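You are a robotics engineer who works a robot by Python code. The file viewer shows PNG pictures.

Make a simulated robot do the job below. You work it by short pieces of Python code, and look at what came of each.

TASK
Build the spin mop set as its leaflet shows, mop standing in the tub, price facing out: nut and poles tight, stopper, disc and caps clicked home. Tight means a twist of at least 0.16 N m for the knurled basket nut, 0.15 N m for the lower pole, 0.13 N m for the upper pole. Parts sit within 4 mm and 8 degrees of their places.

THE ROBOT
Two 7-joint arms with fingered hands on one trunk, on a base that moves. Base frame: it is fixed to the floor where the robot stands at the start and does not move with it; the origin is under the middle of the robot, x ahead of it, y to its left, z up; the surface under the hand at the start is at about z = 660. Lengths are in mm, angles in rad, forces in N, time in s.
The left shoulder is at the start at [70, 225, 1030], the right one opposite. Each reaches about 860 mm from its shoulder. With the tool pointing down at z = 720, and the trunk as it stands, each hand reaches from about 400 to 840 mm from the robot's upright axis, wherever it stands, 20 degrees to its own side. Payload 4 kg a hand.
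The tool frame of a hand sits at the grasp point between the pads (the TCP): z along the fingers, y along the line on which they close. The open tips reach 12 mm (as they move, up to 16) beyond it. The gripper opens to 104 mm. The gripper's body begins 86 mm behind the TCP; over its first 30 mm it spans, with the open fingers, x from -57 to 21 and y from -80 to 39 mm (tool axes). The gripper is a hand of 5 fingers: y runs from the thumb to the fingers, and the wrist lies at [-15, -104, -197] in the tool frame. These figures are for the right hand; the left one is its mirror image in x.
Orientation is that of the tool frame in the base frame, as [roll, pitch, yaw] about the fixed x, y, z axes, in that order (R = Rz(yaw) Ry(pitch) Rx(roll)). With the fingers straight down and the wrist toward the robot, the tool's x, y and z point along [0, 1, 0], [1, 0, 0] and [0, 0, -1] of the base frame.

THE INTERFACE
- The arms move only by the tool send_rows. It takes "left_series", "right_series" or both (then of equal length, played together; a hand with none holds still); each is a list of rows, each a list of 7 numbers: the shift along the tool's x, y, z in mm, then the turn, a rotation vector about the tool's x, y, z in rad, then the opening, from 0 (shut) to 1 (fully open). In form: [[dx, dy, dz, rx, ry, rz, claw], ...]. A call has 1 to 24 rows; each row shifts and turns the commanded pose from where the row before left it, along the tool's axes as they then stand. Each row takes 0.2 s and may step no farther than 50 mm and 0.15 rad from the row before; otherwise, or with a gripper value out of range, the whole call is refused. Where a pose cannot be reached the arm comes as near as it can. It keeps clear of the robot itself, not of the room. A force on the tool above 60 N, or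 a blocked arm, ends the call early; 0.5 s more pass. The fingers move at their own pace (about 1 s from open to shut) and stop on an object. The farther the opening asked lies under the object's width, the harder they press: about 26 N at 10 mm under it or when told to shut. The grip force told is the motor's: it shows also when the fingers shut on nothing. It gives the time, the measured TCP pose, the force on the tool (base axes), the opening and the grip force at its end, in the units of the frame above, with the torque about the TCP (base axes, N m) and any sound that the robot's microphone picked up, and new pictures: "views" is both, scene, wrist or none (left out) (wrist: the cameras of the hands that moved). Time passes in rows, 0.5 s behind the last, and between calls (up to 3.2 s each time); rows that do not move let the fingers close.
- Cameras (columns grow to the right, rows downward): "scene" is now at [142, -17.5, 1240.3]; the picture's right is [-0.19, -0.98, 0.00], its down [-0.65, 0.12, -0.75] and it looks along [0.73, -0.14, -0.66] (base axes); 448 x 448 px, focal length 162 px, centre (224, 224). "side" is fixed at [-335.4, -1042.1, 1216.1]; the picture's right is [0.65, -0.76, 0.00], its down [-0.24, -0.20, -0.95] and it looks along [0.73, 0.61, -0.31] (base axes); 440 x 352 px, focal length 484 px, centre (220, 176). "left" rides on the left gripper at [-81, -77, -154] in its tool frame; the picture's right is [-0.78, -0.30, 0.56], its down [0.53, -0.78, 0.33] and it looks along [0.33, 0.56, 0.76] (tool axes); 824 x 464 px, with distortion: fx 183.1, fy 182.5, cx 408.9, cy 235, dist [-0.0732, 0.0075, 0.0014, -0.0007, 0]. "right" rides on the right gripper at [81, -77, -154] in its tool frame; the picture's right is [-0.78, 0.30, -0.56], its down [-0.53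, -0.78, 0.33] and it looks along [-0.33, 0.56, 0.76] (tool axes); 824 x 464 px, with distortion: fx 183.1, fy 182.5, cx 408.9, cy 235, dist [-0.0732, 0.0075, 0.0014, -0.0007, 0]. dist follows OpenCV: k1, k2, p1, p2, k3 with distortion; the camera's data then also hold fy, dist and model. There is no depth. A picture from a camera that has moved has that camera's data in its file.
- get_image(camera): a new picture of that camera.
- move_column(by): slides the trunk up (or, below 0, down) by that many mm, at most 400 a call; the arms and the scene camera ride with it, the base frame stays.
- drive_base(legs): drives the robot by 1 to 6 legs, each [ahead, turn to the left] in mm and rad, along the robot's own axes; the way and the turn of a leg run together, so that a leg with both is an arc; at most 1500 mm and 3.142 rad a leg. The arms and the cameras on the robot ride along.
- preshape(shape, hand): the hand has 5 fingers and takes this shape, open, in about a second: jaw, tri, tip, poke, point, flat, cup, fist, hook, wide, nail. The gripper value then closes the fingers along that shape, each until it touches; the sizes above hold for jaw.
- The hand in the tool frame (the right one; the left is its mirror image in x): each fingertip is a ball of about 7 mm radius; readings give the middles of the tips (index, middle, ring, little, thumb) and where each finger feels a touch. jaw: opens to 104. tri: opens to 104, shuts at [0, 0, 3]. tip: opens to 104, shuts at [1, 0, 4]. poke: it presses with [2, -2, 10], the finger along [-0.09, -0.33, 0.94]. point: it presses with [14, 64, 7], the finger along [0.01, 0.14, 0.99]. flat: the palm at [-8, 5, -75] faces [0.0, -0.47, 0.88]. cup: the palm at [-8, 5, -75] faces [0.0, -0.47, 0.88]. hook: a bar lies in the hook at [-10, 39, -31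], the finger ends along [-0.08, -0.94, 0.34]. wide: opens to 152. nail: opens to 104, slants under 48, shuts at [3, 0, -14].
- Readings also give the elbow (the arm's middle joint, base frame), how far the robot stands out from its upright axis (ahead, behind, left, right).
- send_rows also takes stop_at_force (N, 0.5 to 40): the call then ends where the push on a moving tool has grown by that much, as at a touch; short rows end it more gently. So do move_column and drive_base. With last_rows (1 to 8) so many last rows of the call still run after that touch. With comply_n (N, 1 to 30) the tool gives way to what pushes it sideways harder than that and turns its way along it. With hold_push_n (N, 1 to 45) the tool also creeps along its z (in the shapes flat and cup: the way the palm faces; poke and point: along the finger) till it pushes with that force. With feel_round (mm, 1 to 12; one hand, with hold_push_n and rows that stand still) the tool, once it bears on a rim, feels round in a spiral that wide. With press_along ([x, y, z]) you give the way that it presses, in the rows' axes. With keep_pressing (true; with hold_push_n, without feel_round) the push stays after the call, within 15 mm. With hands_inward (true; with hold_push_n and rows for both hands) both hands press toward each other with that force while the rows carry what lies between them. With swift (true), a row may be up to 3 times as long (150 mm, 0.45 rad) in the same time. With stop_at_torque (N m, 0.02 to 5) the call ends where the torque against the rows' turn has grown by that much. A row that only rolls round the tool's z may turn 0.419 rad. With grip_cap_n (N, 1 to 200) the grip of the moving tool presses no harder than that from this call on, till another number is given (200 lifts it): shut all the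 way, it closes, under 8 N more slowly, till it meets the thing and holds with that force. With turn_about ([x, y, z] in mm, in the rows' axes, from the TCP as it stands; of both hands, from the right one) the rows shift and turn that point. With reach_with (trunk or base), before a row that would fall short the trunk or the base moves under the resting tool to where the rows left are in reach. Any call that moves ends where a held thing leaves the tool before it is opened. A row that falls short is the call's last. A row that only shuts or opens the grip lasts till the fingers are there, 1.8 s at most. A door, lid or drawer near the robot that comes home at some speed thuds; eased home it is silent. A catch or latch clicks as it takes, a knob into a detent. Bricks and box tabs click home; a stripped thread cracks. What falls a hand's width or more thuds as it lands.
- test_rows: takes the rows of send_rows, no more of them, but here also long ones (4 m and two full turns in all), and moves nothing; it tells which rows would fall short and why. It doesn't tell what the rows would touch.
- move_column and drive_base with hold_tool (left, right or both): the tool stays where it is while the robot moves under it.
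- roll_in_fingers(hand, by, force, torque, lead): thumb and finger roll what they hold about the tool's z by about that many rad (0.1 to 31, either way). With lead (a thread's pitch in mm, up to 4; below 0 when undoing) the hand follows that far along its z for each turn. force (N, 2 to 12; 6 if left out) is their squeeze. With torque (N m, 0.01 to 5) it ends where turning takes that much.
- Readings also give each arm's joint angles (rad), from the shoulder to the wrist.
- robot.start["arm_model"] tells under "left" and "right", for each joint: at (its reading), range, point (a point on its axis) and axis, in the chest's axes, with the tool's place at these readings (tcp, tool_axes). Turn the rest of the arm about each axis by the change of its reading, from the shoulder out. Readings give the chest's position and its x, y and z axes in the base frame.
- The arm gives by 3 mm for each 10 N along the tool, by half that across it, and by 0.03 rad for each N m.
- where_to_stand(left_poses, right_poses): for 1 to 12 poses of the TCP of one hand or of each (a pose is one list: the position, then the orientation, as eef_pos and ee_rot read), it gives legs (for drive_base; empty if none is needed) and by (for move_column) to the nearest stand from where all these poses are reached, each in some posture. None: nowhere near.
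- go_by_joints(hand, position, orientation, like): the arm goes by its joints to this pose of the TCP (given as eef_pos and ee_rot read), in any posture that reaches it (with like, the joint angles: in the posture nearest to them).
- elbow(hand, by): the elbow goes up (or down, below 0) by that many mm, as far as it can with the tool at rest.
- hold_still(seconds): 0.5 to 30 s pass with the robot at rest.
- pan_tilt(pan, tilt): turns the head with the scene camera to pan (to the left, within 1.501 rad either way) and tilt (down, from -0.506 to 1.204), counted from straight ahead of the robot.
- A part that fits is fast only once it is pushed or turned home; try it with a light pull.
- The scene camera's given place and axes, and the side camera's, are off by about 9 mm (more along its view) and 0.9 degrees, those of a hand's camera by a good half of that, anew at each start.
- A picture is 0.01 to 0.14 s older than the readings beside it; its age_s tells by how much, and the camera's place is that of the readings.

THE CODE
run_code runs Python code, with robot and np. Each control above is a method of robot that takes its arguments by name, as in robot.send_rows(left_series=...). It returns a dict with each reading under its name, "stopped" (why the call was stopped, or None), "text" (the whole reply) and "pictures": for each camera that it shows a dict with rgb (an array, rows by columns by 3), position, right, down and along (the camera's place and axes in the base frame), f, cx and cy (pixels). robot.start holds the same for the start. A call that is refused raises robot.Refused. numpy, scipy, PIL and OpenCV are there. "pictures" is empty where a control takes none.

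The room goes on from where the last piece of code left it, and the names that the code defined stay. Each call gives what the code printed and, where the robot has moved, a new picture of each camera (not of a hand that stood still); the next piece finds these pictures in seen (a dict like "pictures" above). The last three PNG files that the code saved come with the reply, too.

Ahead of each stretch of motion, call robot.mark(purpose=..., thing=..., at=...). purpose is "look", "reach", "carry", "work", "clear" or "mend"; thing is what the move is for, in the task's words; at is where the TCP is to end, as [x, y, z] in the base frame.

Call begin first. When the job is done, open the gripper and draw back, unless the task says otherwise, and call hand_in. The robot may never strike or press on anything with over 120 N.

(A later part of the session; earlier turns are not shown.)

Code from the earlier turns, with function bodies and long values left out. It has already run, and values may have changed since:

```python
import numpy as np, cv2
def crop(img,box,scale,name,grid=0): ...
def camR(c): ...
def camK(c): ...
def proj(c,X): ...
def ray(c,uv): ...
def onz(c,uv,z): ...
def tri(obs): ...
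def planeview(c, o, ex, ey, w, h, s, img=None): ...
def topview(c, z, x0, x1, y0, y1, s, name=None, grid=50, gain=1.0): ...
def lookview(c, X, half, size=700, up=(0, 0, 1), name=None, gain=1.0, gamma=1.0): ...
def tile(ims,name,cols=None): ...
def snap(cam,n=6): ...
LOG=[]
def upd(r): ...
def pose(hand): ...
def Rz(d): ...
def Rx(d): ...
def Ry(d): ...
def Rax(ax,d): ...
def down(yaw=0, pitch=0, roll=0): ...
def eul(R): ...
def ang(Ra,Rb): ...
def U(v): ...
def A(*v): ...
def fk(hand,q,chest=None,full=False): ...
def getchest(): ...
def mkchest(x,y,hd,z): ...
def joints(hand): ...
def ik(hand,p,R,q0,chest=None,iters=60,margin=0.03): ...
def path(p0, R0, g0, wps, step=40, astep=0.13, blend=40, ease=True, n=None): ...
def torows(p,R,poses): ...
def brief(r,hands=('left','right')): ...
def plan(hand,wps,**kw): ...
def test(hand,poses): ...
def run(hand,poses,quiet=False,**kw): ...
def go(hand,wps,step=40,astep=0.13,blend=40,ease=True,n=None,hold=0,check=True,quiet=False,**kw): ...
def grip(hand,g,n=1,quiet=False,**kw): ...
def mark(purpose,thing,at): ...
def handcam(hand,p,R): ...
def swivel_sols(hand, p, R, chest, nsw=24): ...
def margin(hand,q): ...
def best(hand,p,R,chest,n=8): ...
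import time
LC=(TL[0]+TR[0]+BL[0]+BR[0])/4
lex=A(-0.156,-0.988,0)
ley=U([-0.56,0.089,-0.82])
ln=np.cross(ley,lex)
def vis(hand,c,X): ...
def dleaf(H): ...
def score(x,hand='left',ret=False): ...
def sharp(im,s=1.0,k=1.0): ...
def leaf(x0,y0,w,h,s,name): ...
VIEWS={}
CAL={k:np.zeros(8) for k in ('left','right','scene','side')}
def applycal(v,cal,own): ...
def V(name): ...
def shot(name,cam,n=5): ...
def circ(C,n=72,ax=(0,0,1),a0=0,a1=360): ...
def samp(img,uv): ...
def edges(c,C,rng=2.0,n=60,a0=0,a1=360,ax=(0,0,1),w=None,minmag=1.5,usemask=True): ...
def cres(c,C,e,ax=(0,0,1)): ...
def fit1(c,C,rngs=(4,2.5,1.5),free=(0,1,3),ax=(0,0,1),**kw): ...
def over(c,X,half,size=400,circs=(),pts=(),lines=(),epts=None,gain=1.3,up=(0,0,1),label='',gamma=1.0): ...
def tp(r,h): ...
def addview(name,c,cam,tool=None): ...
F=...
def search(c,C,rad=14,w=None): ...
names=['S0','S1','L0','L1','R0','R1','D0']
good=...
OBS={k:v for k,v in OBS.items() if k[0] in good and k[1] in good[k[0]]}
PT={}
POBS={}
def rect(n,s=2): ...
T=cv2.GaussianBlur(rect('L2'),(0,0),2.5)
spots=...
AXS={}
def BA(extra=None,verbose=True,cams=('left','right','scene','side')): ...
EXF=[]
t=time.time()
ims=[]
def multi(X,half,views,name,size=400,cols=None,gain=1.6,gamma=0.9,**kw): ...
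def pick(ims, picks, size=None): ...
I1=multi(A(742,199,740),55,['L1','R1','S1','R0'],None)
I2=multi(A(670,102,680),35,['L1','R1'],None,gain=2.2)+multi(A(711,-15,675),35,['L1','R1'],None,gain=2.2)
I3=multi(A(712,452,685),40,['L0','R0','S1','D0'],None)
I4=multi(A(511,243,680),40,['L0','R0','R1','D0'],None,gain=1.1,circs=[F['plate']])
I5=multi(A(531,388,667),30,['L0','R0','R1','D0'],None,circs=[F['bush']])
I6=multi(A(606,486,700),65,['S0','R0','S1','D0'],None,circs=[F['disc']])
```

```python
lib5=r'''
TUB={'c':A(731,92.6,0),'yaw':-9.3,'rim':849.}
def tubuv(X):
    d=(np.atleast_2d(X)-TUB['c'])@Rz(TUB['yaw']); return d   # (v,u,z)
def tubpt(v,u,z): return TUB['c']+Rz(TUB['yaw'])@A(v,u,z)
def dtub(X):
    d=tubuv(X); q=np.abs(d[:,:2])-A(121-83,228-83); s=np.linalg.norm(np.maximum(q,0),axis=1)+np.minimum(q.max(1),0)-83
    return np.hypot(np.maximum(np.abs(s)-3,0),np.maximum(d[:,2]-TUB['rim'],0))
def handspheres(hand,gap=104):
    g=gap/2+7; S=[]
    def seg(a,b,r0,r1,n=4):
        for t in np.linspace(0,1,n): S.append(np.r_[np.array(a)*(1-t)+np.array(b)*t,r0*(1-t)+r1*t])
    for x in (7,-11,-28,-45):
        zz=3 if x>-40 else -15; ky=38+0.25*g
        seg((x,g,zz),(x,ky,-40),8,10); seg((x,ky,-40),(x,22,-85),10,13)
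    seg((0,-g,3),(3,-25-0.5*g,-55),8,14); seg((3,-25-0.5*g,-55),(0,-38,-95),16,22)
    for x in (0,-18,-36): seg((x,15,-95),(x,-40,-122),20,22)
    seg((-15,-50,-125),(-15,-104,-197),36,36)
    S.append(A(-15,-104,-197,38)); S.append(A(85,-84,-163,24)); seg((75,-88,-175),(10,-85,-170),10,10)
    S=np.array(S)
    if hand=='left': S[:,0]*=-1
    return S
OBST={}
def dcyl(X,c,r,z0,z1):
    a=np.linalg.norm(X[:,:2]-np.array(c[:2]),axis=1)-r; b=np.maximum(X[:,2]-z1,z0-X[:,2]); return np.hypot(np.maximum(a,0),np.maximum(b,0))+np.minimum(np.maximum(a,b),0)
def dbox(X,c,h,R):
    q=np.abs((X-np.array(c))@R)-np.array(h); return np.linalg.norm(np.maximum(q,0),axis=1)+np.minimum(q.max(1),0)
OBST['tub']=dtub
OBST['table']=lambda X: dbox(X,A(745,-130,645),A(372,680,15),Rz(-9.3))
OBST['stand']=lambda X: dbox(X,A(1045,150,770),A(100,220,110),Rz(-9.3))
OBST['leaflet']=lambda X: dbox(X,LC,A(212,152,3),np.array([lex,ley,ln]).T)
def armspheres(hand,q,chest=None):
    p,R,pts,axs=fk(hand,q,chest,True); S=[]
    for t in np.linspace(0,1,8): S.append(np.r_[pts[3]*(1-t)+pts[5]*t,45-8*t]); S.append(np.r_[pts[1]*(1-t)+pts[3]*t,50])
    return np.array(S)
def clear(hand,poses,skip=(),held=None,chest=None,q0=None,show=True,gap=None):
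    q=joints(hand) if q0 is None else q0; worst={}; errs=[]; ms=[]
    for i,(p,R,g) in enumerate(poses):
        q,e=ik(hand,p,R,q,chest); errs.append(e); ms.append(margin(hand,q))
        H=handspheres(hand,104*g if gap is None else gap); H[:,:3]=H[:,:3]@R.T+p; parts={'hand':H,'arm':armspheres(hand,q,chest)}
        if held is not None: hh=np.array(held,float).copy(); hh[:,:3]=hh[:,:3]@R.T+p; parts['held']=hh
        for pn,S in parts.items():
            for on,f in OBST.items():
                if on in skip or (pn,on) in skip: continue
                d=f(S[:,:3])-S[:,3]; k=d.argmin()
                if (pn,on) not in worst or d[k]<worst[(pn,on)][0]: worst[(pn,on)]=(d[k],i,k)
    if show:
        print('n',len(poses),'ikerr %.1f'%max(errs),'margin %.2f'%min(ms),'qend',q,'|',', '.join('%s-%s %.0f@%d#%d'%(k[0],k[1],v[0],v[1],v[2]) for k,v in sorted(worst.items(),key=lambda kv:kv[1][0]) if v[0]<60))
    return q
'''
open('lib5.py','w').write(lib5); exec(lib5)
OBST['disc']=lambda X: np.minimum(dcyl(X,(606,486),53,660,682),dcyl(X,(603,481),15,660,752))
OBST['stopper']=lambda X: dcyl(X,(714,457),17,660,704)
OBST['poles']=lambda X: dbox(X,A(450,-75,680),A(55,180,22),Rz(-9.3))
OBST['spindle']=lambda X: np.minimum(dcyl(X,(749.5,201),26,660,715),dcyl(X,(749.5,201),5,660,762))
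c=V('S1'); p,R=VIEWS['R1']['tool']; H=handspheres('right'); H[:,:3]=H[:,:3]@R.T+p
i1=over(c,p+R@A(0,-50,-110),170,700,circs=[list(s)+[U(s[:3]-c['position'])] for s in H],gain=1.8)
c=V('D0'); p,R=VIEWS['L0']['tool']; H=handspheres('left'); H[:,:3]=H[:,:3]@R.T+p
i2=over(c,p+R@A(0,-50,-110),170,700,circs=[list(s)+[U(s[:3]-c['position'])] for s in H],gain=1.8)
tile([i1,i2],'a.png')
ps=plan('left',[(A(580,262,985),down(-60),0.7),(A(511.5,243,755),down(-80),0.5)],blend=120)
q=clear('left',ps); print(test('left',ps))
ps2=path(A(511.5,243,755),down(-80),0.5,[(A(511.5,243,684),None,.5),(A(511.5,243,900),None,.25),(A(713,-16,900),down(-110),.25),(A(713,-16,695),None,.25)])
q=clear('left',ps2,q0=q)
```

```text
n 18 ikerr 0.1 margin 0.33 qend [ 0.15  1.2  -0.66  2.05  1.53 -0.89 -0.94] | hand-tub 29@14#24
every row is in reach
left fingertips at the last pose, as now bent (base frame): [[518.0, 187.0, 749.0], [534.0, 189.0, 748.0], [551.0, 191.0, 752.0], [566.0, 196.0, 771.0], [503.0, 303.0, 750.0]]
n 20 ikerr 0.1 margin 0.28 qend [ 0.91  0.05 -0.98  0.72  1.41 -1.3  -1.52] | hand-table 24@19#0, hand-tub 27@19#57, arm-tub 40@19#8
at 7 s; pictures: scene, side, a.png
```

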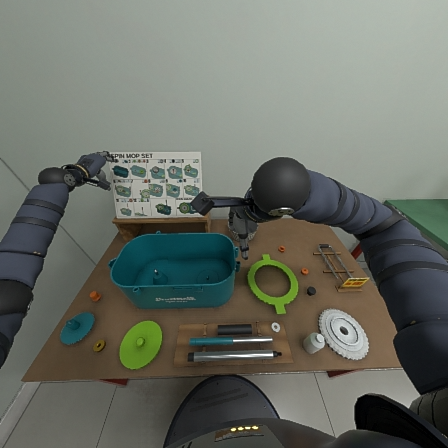

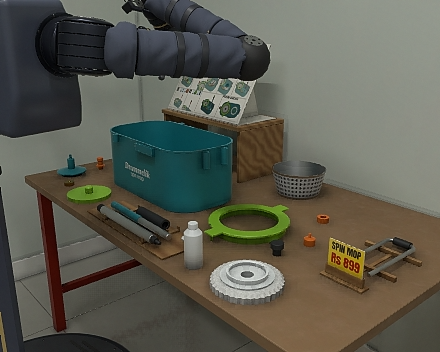

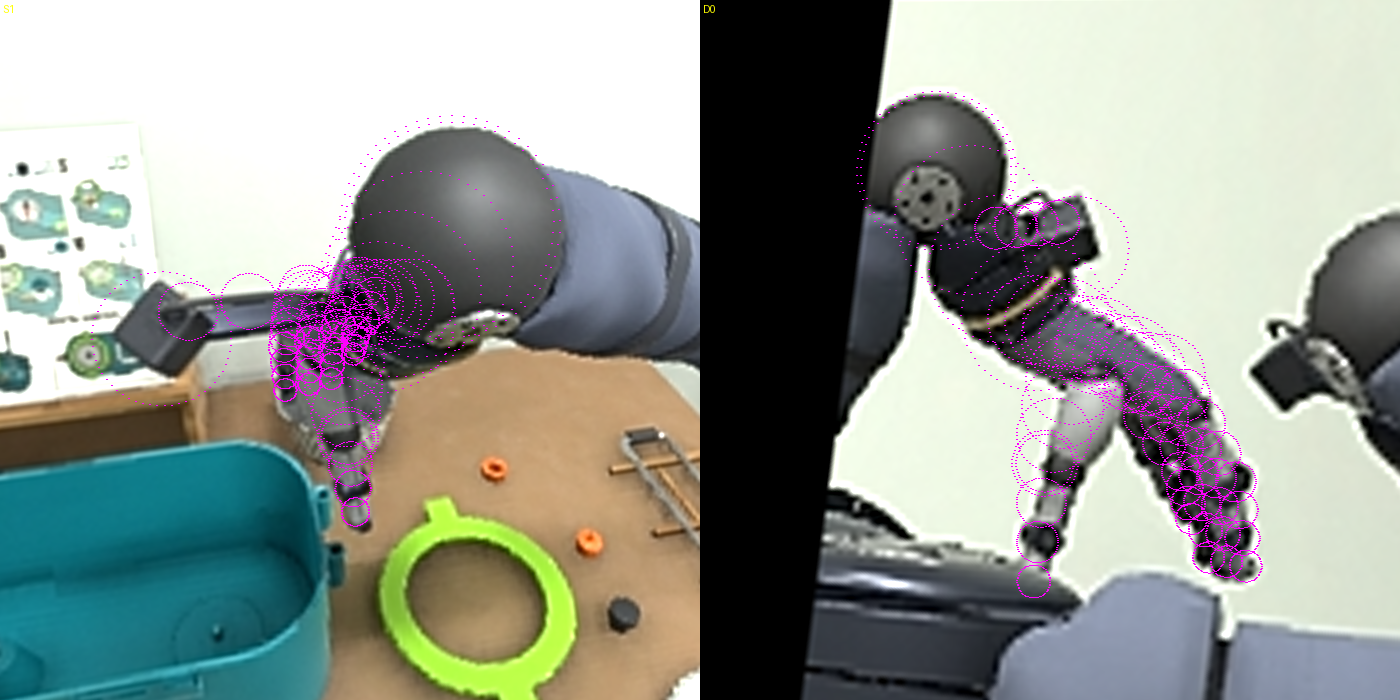

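```python
mark('reach','green plate',[511.5,243,684])
r=upd(robot.preshape(shape='tri',hand='left')); print(r['left_fingertips'],r['left_finger_gap'])
ps=plan('left',[(A(570,262,990),down(-60),0.7),(A(511.5,243,750),down(-80),0.5)],blend=120)
r=run('left',ps); print(r['left_fingertips'])
c=shot('L3','left')
def autoobs(n,fs,rad=6,name='a.png',size=300,rngs=(1.5,1.0)):
    ims=[]; c=V(n)
    for f in fs:
        D=search(c,F[f],rad) if rad else F[f]; D,e,rms=fit1(c,D,rngs=rngs); OBS[(f,n)]=e
        print(f,'fit',D,'model',F[f],'rms %.2f'%rms,len(e))
        ims.append(over(c,D[:3],F[f][3]*1.4+6,size,epts=e,label='%s %s'%(f,n)))
    tile(ims,name,min(len(ims),5))
autoobs('L3',['plate','bush','disc'],rad=4,size=450)
```

```text
[[-8.9, 58.1, 2.6], [9.2, 58.5, 4.0], [25.0, -7.1, -51.8], [36.2, -9.0, -56.8], [-0.9, -58.8, 1.5]] 102.0
  | left joints allow a turn about the tool's z of: [3.491, -2.967]
left p [511.2, 246.5, 749.3] z [0.005, 0.001, -1.0] yaw -80.1 F [-0.4, 0.2, -0.2] T [0.01, 0.01, 0.0] gap 52.4 gf 0.0
    q [0.188, 1.216, -0.709, 2.035, 1.548, -0.859, -0.958] elbow [269.9, 535.7, 1037.0] t 12.0 chest [161.0, 0.6, 1158.9]
[[-8.1, 33.0, 4.5], [9.4, 32.5, 4.2], [25.1, -7.1, -55.2], [37.1, -8.1, -62.1], [-0.1, -34.3, 2.9]]
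plate fit [513.43 245.28 670.33  70.29] model [511.77 243.09 670.33  70.28] rms 0.12 41
bush fit [533.25 390.62 670.08  17.14] model [531.36 388.52 670.08  16.83] rms 0.13 60
disc fit [608.81 489.93 673.71  53.18] model [606.12 485.87 673.71  52.01] rms 0.11 12
at 12 s; pictures: scene, left, side, a.png
```

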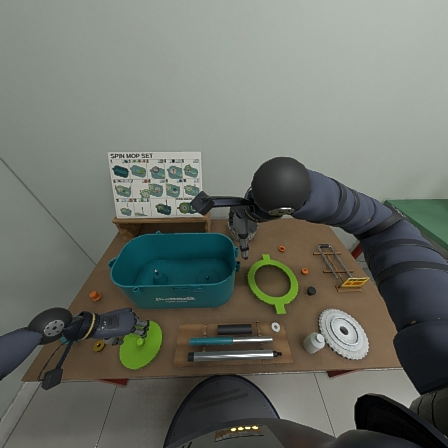

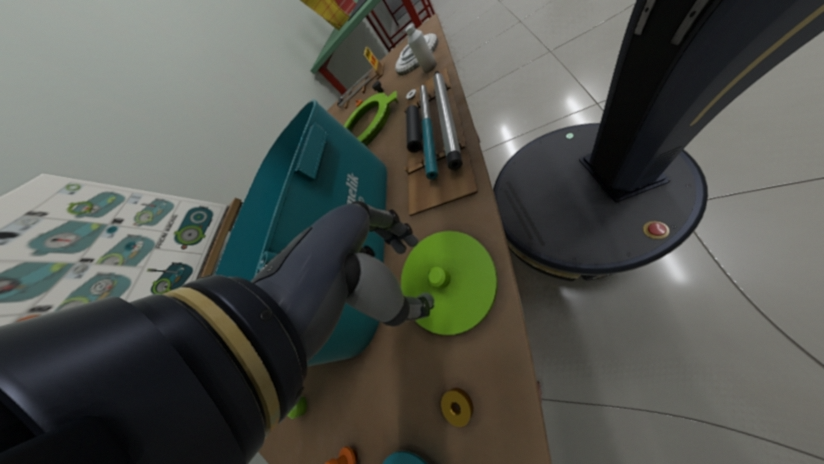

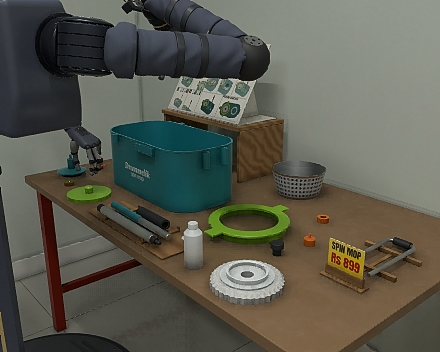

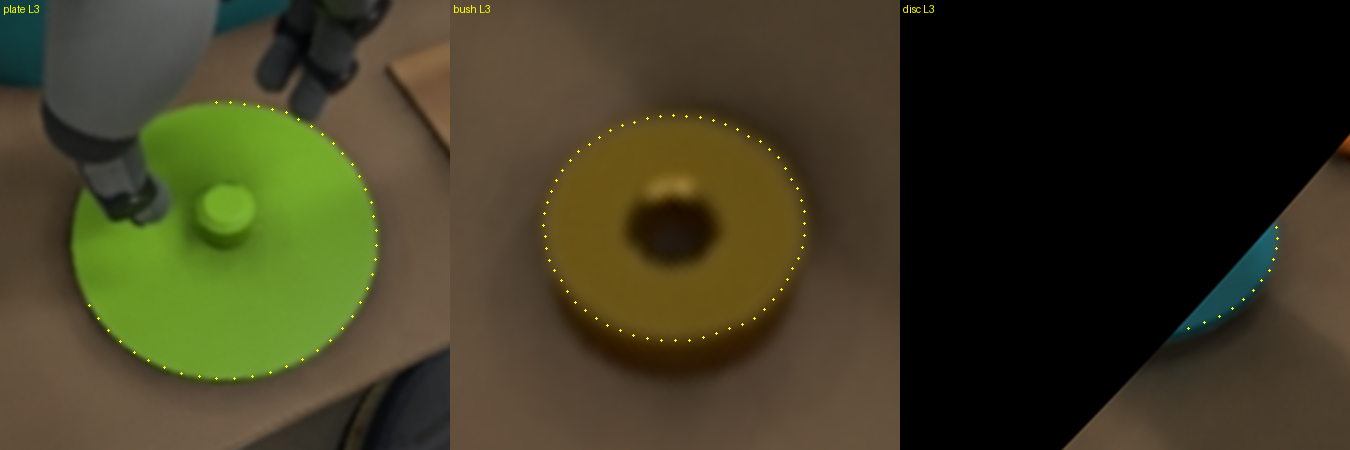

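```python
OBS.pop(('disc','L3'))
def leafobs(n):
    I=rect(n); k_=0
    for k,(a,b) in spots.items():
        X=LC+lex*a+ley*b; i,j=int((a+240)*2),int((b+180)*2); hw=60 if k!='lt' else 40; t=T[j-hw:j+hw,i-60:i+60]; sub=I[j-hw-36:j+hw+36,i-96:i+96]
        if (I[j-hw:j+hw,i-60:i+60].sum(2)==0).mean()>0.01: continue
        m=cv2.matchTemplate(sub,t,cv2.TM_CCOEFF_NORMED); m=cv2.resize(m,None,fx=4,fy=4,interpolation=cv2.INTER_CUBIC)
        _,mx,_,loc=cv2.minMaxLoc(m); d=((np.array(loc)+0.5)/4-0.5-36)/2
        if mx>0.88: POBS[(k,n)]=proj(V(n),X+lex*d[0]+ley*d[1])[0]; k_+=1
    print('leaflet pts',k_)
leafobs('L3')
autoobs('L3',['washer','ringi','ringo'],rad=4,size=450)
BA()
print('cone top',pick(I1,{0:(188,209),1:(212,231),2:(203,233)}))
def storept(name,ims,picks,vn):
    for i,uv in picks.items():
        v=ims[i].v; POBS[(name,vn[i])]=proj(ims[i].c0,v['position']+500*ray(v,uv)[0])[0]
print(pose('left'))
```

```text
leaflet pts 4
washer fit [ 468.49 -244.    673.62   15.56] model [ 466.67 -245.24  673.62   15.31] rms 0.23 60
ringi fit [ 646.8  -305.2   684.59   79.1 ] model [ 645.88 -306.8   684.59   81.16] rms 0.12 46
ringo fit [ 650.58 -307.14  682.74  115.75] model [ 645.7  -307.28  682.74  112.22] rms 0.24 38
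left [-4.25 -0.96 -1.13 -5.61 -4.15 -2.83 -0.22  0.1 ] sd [0.98 0.9  1.07 1.26 1.12 1.19]
right [ 2.72  0.13  0.79 -6.21  6.4  -2.89 -0.05  0.11] sd [1.19 1.17 1.23 1.55 1.34 1.37]
scene [-4.11 -3.54  4.96  1.04 -0.21 -0.96  0.05  0.07] sd [1.61 1.55 1.17 1.57 1.76 1.35]
side [-2.49  5.64 -0.35  2.06 -2.91  1.78  0.03 -0.02] sd [2.88 2.48 3.24 1.9  2.21 1.61]
bush [533.25 388.63 670.8   16.96] sd [0.76 0.8  1.93] {'L0': 0.3, 'R1': 0.13, 'L3': 0.16}
collar [ 820.11 -440.28  671.3    16.59] sd [1.37 1.67 1.9 ] {'L0': 0.22, 'L1': 0.2, 'D0': 0.14}
disc [608.06 486.08 674.21  51.99] sd [0.82 0.93 1.9 ] {'S1': 0.21, 'L0': 0.15, 'L1': 0.11, 'R0': 0.24, 'R1': 0.22}
mophole [ 408.25 -482.64  681.5    13.4 ] sd [1.31 1.79 2.07] {'S0': 0.14, 'S1': 0.13, 'R0': 0.1, 'R1': 0.08}
plate [513.59 243.61 670.58  70.25] sd [0.74 0.73 1.85] {'S0': 0.11, 'S1': 0.15, 'L0': 0.13, 'L1': 0.11, 'R0': 0.11, 'R1': 0.08, 'D0': 0.15, 'L3': 0.13}
ringi [ 647.29 -306.4   685.04   81.13] sd [1.09 1.35 1.83] {'S0': 0.2, 'S1': 0.15, 'L0': 0.12, 'L1': 0.21, 'R0': 0.12, 'R1': 0.18, 'D0': 0.18, 'L3': 0.34}
ringo [ 646.78 -306.86  683.52  112.35] sd [1.1  1.35 1.84] {'S0': 0.2, 'S1': 0.21, 'L0': 0.3, 'L1': 0.22, 'R0': 0.13, 'R1': 0.27, 'D0': 0.26, 'L3': 0.45}
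washer [ 467.99 -244.58  674.21   15.33] sd [1.04 1.23 1.84] {'S0': 0.1, 'S1': 0.13, 'R0': 0.1, 'R1': 0.09, 'L3': 0.24}
chi2 298.4158271767793 1310 pt rms 0.1263167849476863
cone top (array([748.92, 201.1 , 714.72]), [0.49918783257315585, 1.120143703905932, 1.2441284174422909])
(array([511.2, 246.5, 749.3]), array([[ 0.99,  0.17,  0.  ],
       [ 0.17, -0.99,  0.  ],
       [ 0.  , -0.  , -1.  ]]))
at 12 s; pictures: a.png
```

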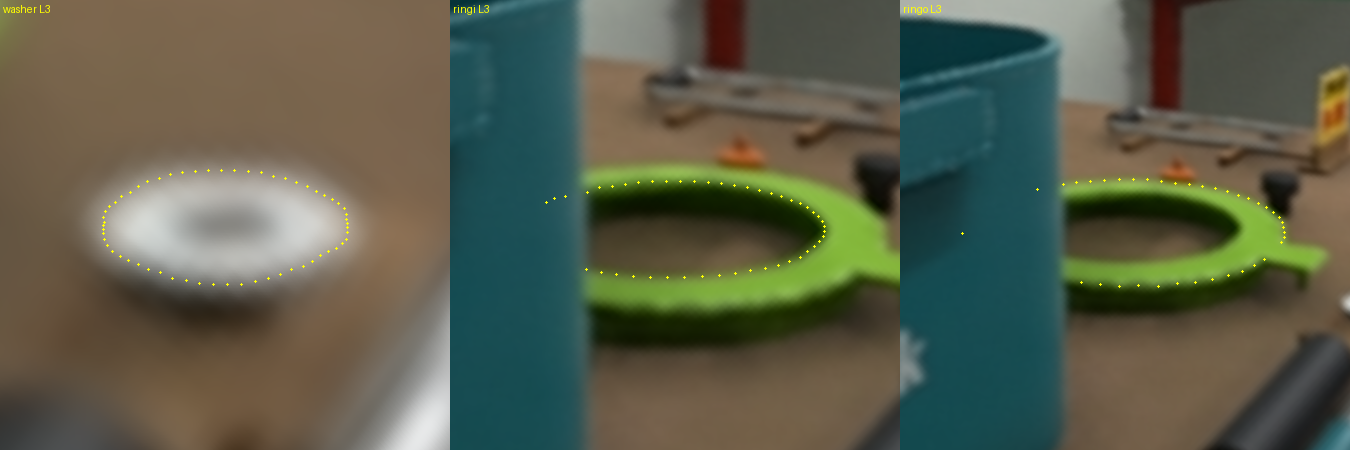

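```python
r=go('left',[(A(513.6,243.6,686),down(-80),0.42)],step=22)
r=grip('left',0.0); print(r['left_fingertips'])
c=shot('L4','left')
p,R=pose('left')
over(c,A(513.6,243.6,680),90,700,circs=[F['plate']]).save('a.png')
```

```text
| left joints allow a turn about the tool's z of: [3.491, -2.967]
left p [513.4, 243.5, 686.5] z [-0.009, 0.002, -1.0] yaw -80.0 F [0.2, 1.1, 0.2] T [0.01, -0.01, 0.02] gap 43.2 gf 0.1
    q [0.166, 1.087, -0.763, 1.869, 1.503, -0.831, -1.065] elbow [271.1, 509.5, 999.0] t 13.3 chest [161.0, 0.7, 1158.9]
  | left joints allow a turn about the tool's z of: [3.491, -2.967]
left p [513.5, 243.4, 686.2] z [-0.009, 0.002, -1.0] yaw -80.0 F [0.0, 0.6, -0.1] T [-0.01, 0.01, 0.01] gap 17.2 gf 26.2
    q [0.166, 1.087, -0.763, 1.869, 1.501, -0.831, -1.065] elbow [273.4, 508.9, 997.9] t 15.0 chest [161.0, 0.6, 1158.9]
    left_mean force [0.14, -0.18, 0.26]
    left_touch [[-6.3, 12.9, 3.9], [7.3, 11.6, 3.6], None, None, [-0.5, -12.0, 3.6]]
[[-8.0, 15.9, 4.1], [8.8, 15.1, 3.9], [24.8, -6.8, -60.3], [35.6, -7.1, -65.3], [-1.3, -15.1, 2.9]]
at 15 s; pictures: scene, left, side, a.png
```

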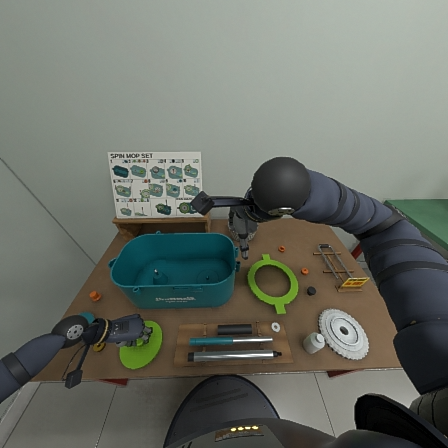

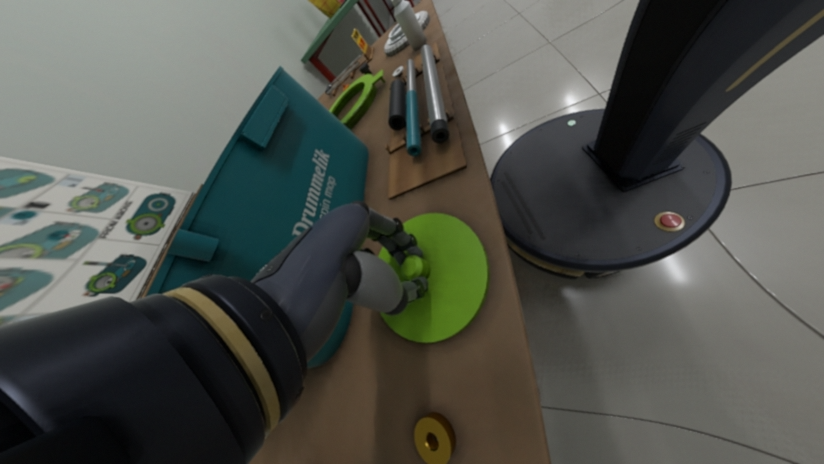

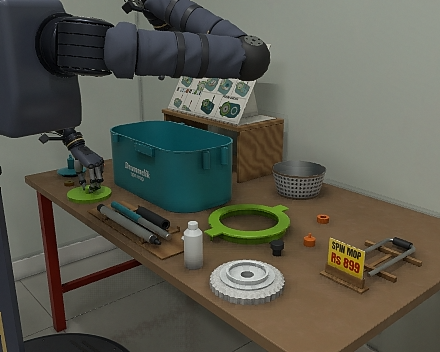

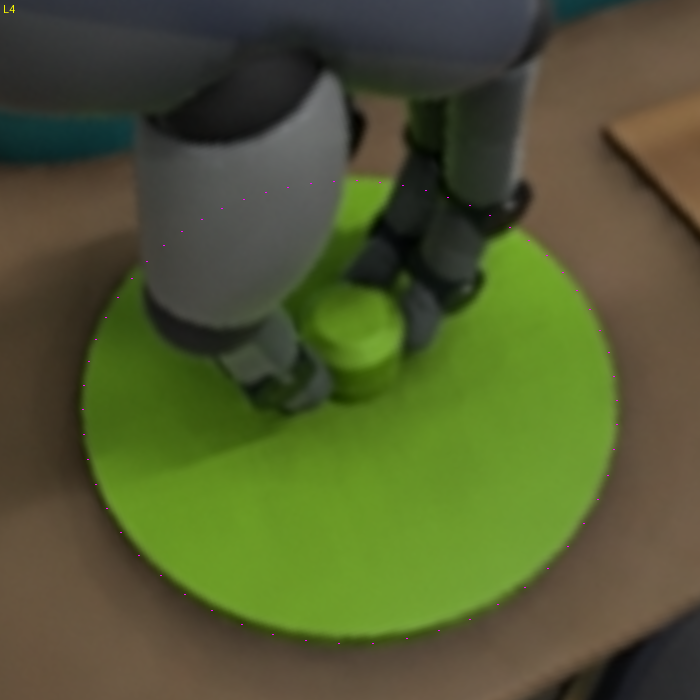

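```python
def ringpts(c,r,n=16,rad=4): return np.array([list(p)+[rad] for p in circ(list(c)+[r],n)])
held=ringpts([0,0,20],66,16,6)
ps=plan('left',[(A(513.6,243.6,905),down(-85),0),(A(680,30,925),down(-105),0),(A(714,-15.5,870),down(-110),0)],blend=45)
clear('left',ps,held=held,skip=('table',)); t_=test('left',ps); print(t_)
mark('carry','green plate',[714,-15.5,698])
r=run('left',ps)
c=shot('L5','left'); shot('R5','right'); shot('S5','scene')
topview(V('L5'),678,600,880,-150,330,3,'a.png',50,gain=2.0)
```

```text
n 15 ikerr 0.1 margin 0.31 qend [ 1.08  0.18 -0.95  1.14  1.5  -1.52 -1.14] | held-tub 36@6#0, hand-tub 49@0#27
every row is in reach
left fingertips at the last pose, as now bent (base frame): [[701.0, -27.0, 866.0], [717.0, -32.0, 866.0], [740.0, -17.0, 931.0], [750.0, -21.0, 937.0], [718.0, 0.0, 867.0]]
  | left joints allow a turn about the tool's z of: [1.047, -2.443]
left p [712.9, -16.6, 873.5] z [0.007, 0.004, -1.0] yaw -110.1 F [-1.1, -0.9, -0.3] T [0.0, -0.02, -0.02] gap 16.3 gf 25.9
    q [1.08, 0.187, -0.944, 1.152, 1.491, -1.527, -1.136] elbow [527.5, 268.7, 1015.2] t 18.5 chest [161.2, 0.4, 1158.9]
    left_touch [[-6.2, 12.0, 4.1], [5.1, 12.4, 4.0], None, None, [-0.3, -11.3, 3.5]]
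at 18 s; pictures: scene, left, side, a.png
```

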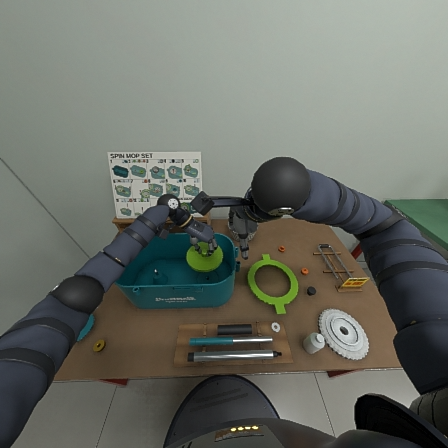

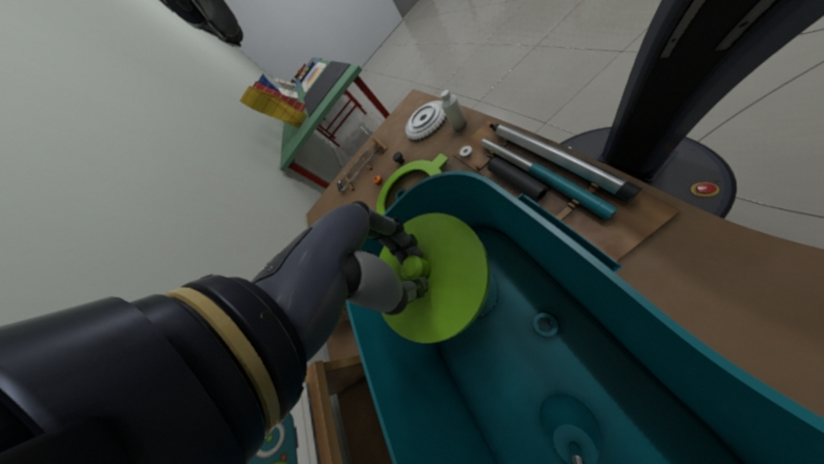

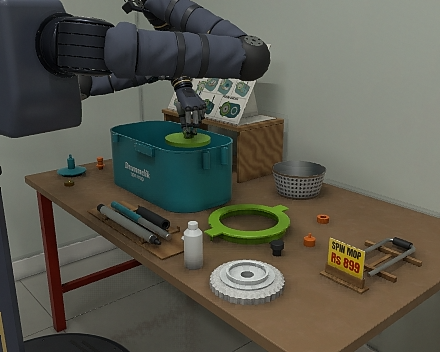

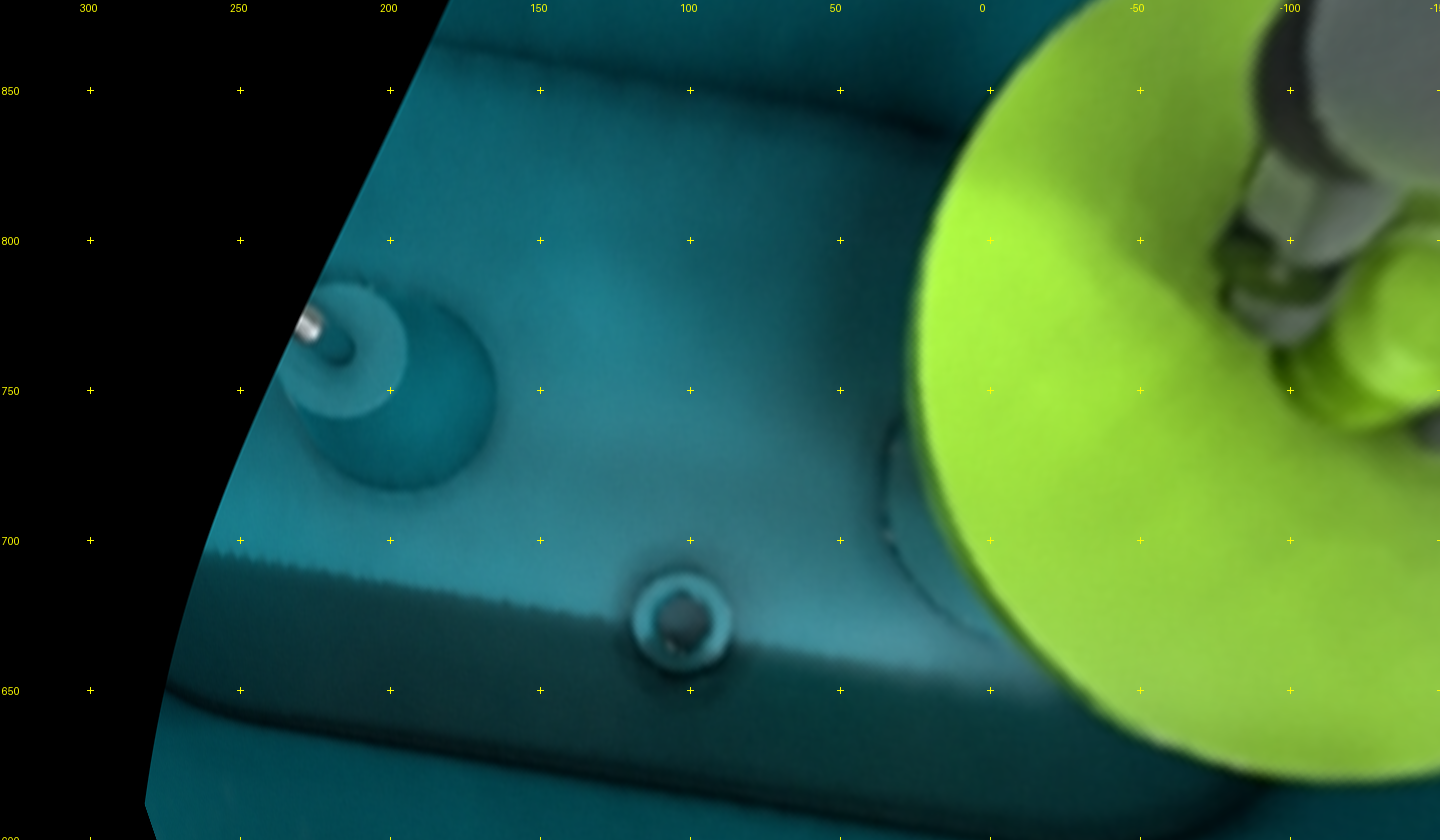

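```python
F['cone']=A(750.5,201.3,715,19.5); F['drain']=A(672.5,102.8,679,16.5); F['seat']=A(714,-15,674,50)
p,R=pose('left'); F['plate5']=np.r_[p+R@A(0,1.5,16),70.25]
ims=[]
def obs(f,n,rad=0,rngs=(1.5,1.0),size=260,gain=2.0,free=(0,1,3),**kw):
    c=V(n); D=search(c,F[f],rad) if rad else F[f]; ax=AXS.get(f,(0,0,1)); D,e,rms=fit1(c,D,rngs=rngs,free=free,ax=ax,**kw)
    if len(e)>5: OBS[(f,n)]=e
    print(f,n,D,'%.2f'%rms,len(e)); return over(c,D[:3],F[f][3]*1.4+5,size,epts=e,label='%s %s'%(f,n),gain=gain)
for n in ('L1','R1','L5'): ims.append(obs('cone',n,w=(-1,-1,-1),rngs=(1.2,0.8)))
for n in ('L1','R1','L5'): ims.append(obs('drain',n,w=(-1,-1,-1),rngs=(1.2,0.8)))
for n in ('L1','R1','S1'): ims.append(obs('seat',n,w=(-1,-1,-1),rngs=(1.2,0.8),minmag=2))
for n in ('L5','R5','S5'): ims.append(obs('plate5',n,w=(0,-1,1),rngs=(2,1.0),gain=1.2,minmag=12))
for f in ('washer','mophole'): ims.append(obs(f,'L5',gain=1.2))
tile(ims,'a.png',6)
```

```text
cone L1 [751.59 201.1  715.    19.63] 0.14 52
cone R1 [751.26 202.   715.    19.32] 0.18 48
cone L5 [752.59 202.32 715.    19.96] 0.15 42
drain L1 [671.93 103.06 679.    16.35] 0.18 60
drain R1 [671.82 102.69 679.    15.96] 0.12 60
drain L5 [672.42 102.52 679.    16.04] 0.12 60
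seat L1 [713.69 -14.38 674.    48.07] 0.17 59
seat R1 [712.65 -16.28 674.    47.53] 0.22 55
seat S1 [712.9  -16.75 674.    46.96] 0.16 36
plate5 L5 [712.09 -16.25 857.49  70.18] 0.22 24
plate5 R5 [710.12 -16.03 857.49  70.32] 0.35 36
plate5 S5 [707.99 -16.45 857.49  70.89] 0.35 47
washer L5 [ 467.59 -245.52  674.21   15.47] 0.12 60
mophole L5 [ 407.75 -483.75  681.5    12.25] 0.06 60
at 18 s; pictures: a.png
```

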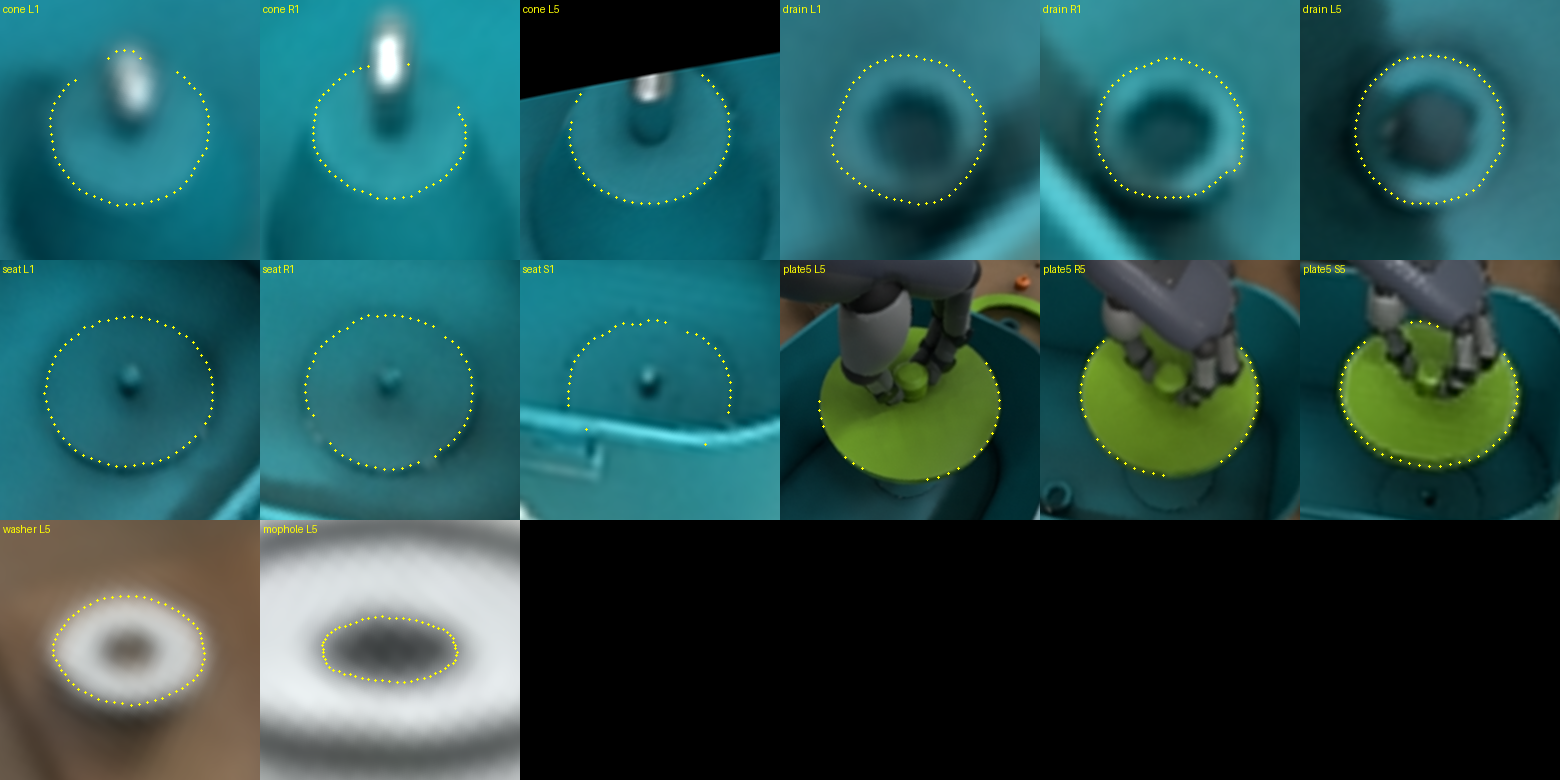

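```python
for n in ('L5','R5','S5'): OBS.pop(('plate5',n))
OBS.pop(('mophole','L5'))
ps=plan('left',[(A(713.9,-15.0,728),down(-110),0)],step=35)
clear('left',ps,held=held,skip=('table',))
r=run('left',ps)
r=go('left',[(A(713.9,-15.0,694),down(-110),0)],step=5,ease=False,stop_at_force=4)
```

```text
n 6 ikerr 0.0 margin 0.50 qend [ 0.93  0.1  -1.    0.85  1.43 -1.34 -1.43] | hand-tub 42@5#57, held-tub 44@0#4
  | left joints allow a turn about the tool's z of: [0.349, -2.618]
left p [714.2, -12.7, 724.9] z [-0.002, -0.003, -1.0] yaw -109.9 F [0.4, 0.1, 0.3] T [0.01, 0.0, 0.0] gap 16.3 gf 25.8
    q [0.932, 0.096, -0.997, 0.827, 1.44, -1.335, -1.449] elbow [500.8, 237.1, 972.6] t 20.2 chest [161.0, -1.0, 1160.1]
    left_touch [[-5.7, 11.9, 4.2], [6.0, 12.0, 3.7], None, None, [0.1, -12.1, 3.5]]
STOPPED: stopped in row 7 (left hand): the force on the tool changed by as much as was asked; the commanded pose now lies on the row's line, as far along as the tool got
  | left joints allow a turn about the tool's z of: [0.175, -2.443]
  | stopped in row 7 (left hand): the force on the tool changed by as much as was asked; the commanded pose now lies on the row's line, as far along as the tool got
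left p [714.4, -15.9, 702.1] z [-0.001, -0.003, -1.0] yaw -109.9 F [1.8, 0.9, -1.0] T [0.0, -0.01, -0.03] gap 17.1 gf 26.1
    q [0.922, 0.052, -0.993, 0.724, 1.431, -1.304, -1.52] elbow [502.7, 224.9, 970.3] t 22.1 chest [161.1, -0.9, 1160.1]
    left_touch [[-6.3, 10.6, 3.2], [6.8, 12.0, 4.0], None, None, [0.5, -12.1, 3.2]]
at 22 s; pictures: scene, left, side
```

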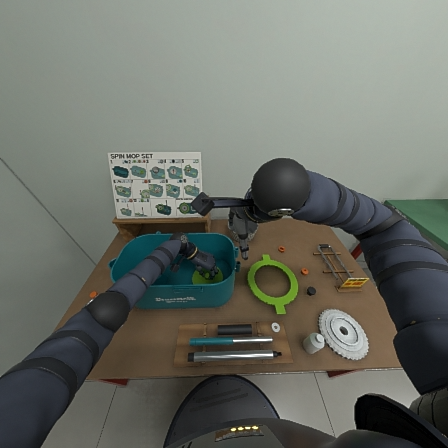

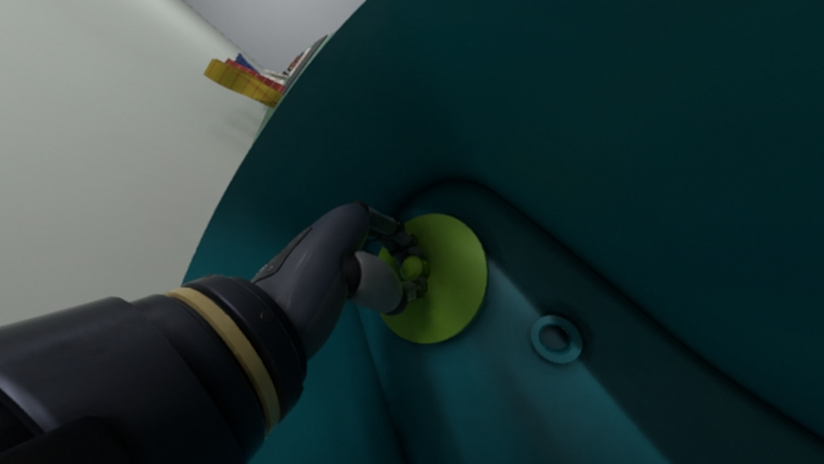

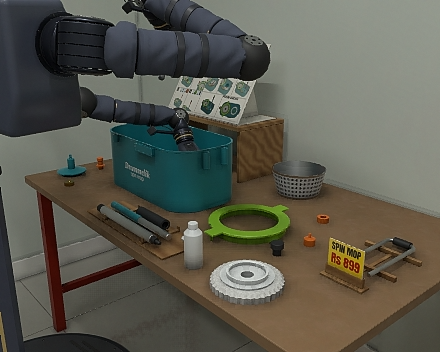

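```python
mark('work','green plate',[714.4,-15.9,700])
r=grip('left',0,n=4,hold_push_n=6)
c=shot('L6','left')
ims=[obs('drain','L6',w=(-1,-1,-1),rngs=(2.5,1.2),size=500)]
p,R=pose('left'); D,e,rms=fit1(c,np.r_[p+R@A(0,1,16),70.25],rngs=(2,1),free=(0,1,2),w=(0,-1,1),minmag=6); print(D,rms,len(e),R.T@(D[:3]-p))
ims.append(over(c,D[:3],100,500,epts=e,gain=2.2)); ims.append(over(shot('R6','right'),D[:3],100,500,circs=[D],gain=2.2)); tile(ims,'a.png')
```

```text
| left joints allow a turn about the tool's z of: [0.175, -2.443]
left p [716.2, -15.5, 697.7] z [-0.003, -0.004, -1.0] yaw -109.9 F [0.6, 2.2, 3.8] T [-0.01, 0.01, 0.01] gap 17.1 gf 26.1
    q [0.922, 0.042, -0.99, 0.696, 1.431, -1.299, -1.538] elbow [500.2, 217.9, 969.8] t 23.1 chest [159.4, 0.4, 1158.8]
    left_mean force [2.01, 1.21, 1.26]
    left_touch [[-6.9, 10.8, 3.2], [7.3, 11.4, 3.2], None, None, [-0.4, -11.9, 2.4]]
drain L6 [673.08 102.29 679.    16.04] 0.17 60
[715.4  -16.82 682.76  70.25] 0.12212093005883258 30 [-0.29  1.45 14.95]
at 23 s; pictures: scene, left, side, a.png
```

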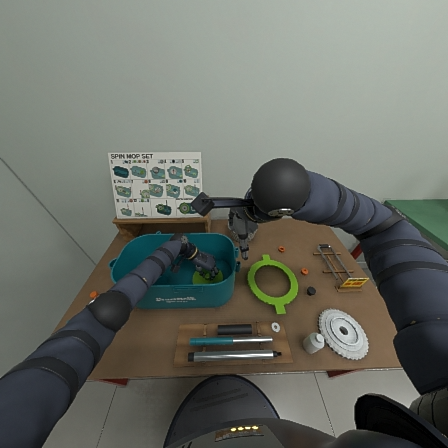

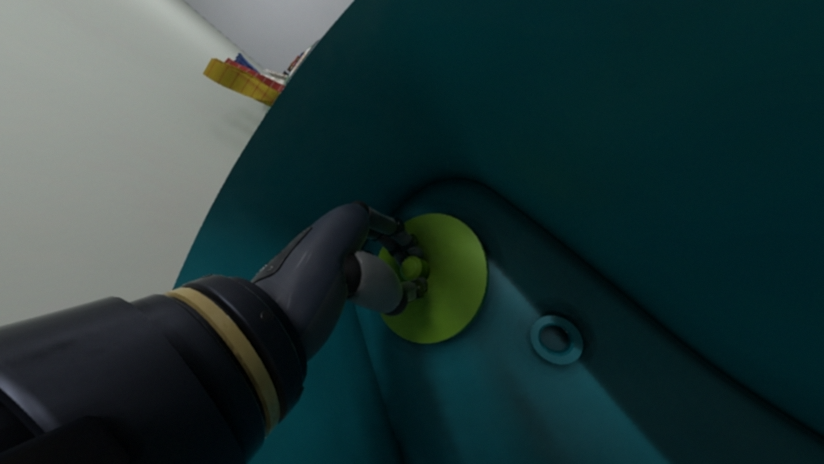

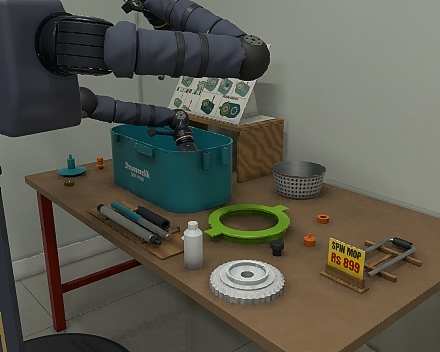

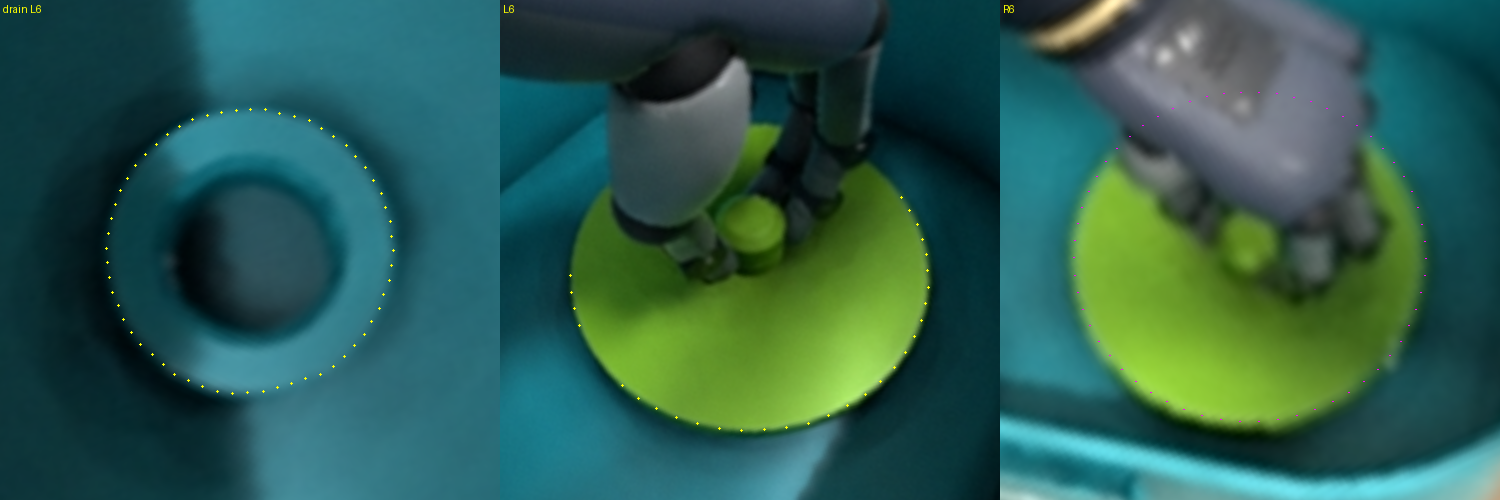

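```python
mark('clear','green plate',[714,-12,900])
r=grip('left',0.42,quiet=True)
p,R=pose('left')
ps=plan('left',[(A(714,-10,905),down(-100),0.42),(A(560,340,915),down(-50),0.5),(A(533.3,388.6,720),down(-40),0.52)],blend=60)
OBST['plate']=lambda X: dcyl(X,(715,-16),70,660,683)
clear('left',ps); t_=test('left',ps); print(t_)
run('left',ps[:5],quiet=True)
mark('reach','brass bush',[533.3,388.6,673])
r=run('left',ps[5:])
c=shot('L7','left'); c2=shot('R7','right'); c3=shot('S7','scene')
F['plateT']=A(715,-16,683,70.25)
ims=[obs('bush','L7',size=400,rngs=(2.5,1.2),gain=1.5),obs('disc','L7',size=400,gain=1.5),obs('plateT','R7',size=400,rngs=(2,1))]
tile(ims,'a.png')
```

```text
n 20 ikerr 0.2 margin 0.39 qend [-0.06  1.49 -0.7   1.86  1.75 -0.29 -0.72] | hand-plate 23@0#32, hand-tub 36@0#57, hand-table 46@0#32, hand-disc 52@19#16, arm-tub 54@0#8
every row is in reach
left fingertips at the last pose, as now bent (base frame): [[549.0, 363.0, 713.0], [560.0, 377.0, 713.0], [543.0, 412.0, 773.0], [549.0, 422.0, 779.0], [509.0, 408.0, 714.0]]
  | left joints allow a turn about the tool's z of: [2.967, 0.0]
left p [530.9, 385.8, 718.9] z [-0.005, 0.001, -1.0] yaw -40.2 F [0.5, -0.1, -0.1] T [0.01, 0.01, 0.0] gap 52.9 gf 0.1
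    q [-0.021, 1.499, -0.752, 1.874, 1.728, -0.281, -0.696] elbow [245.4, 550.9, 1121.2] t 30.3 chest [160.7, 0.2, 1160.4]
bush L7 [534.02 388.17 670.8   16.79] 0.14 57
disc L7 [610.24 484.38 674.21  53.3 ] 0.17 23
plateT R7 [713.58 -16.26 683.    70.49] 0.12 59
at 30 s; pictures: scene, left, side, a.png
```

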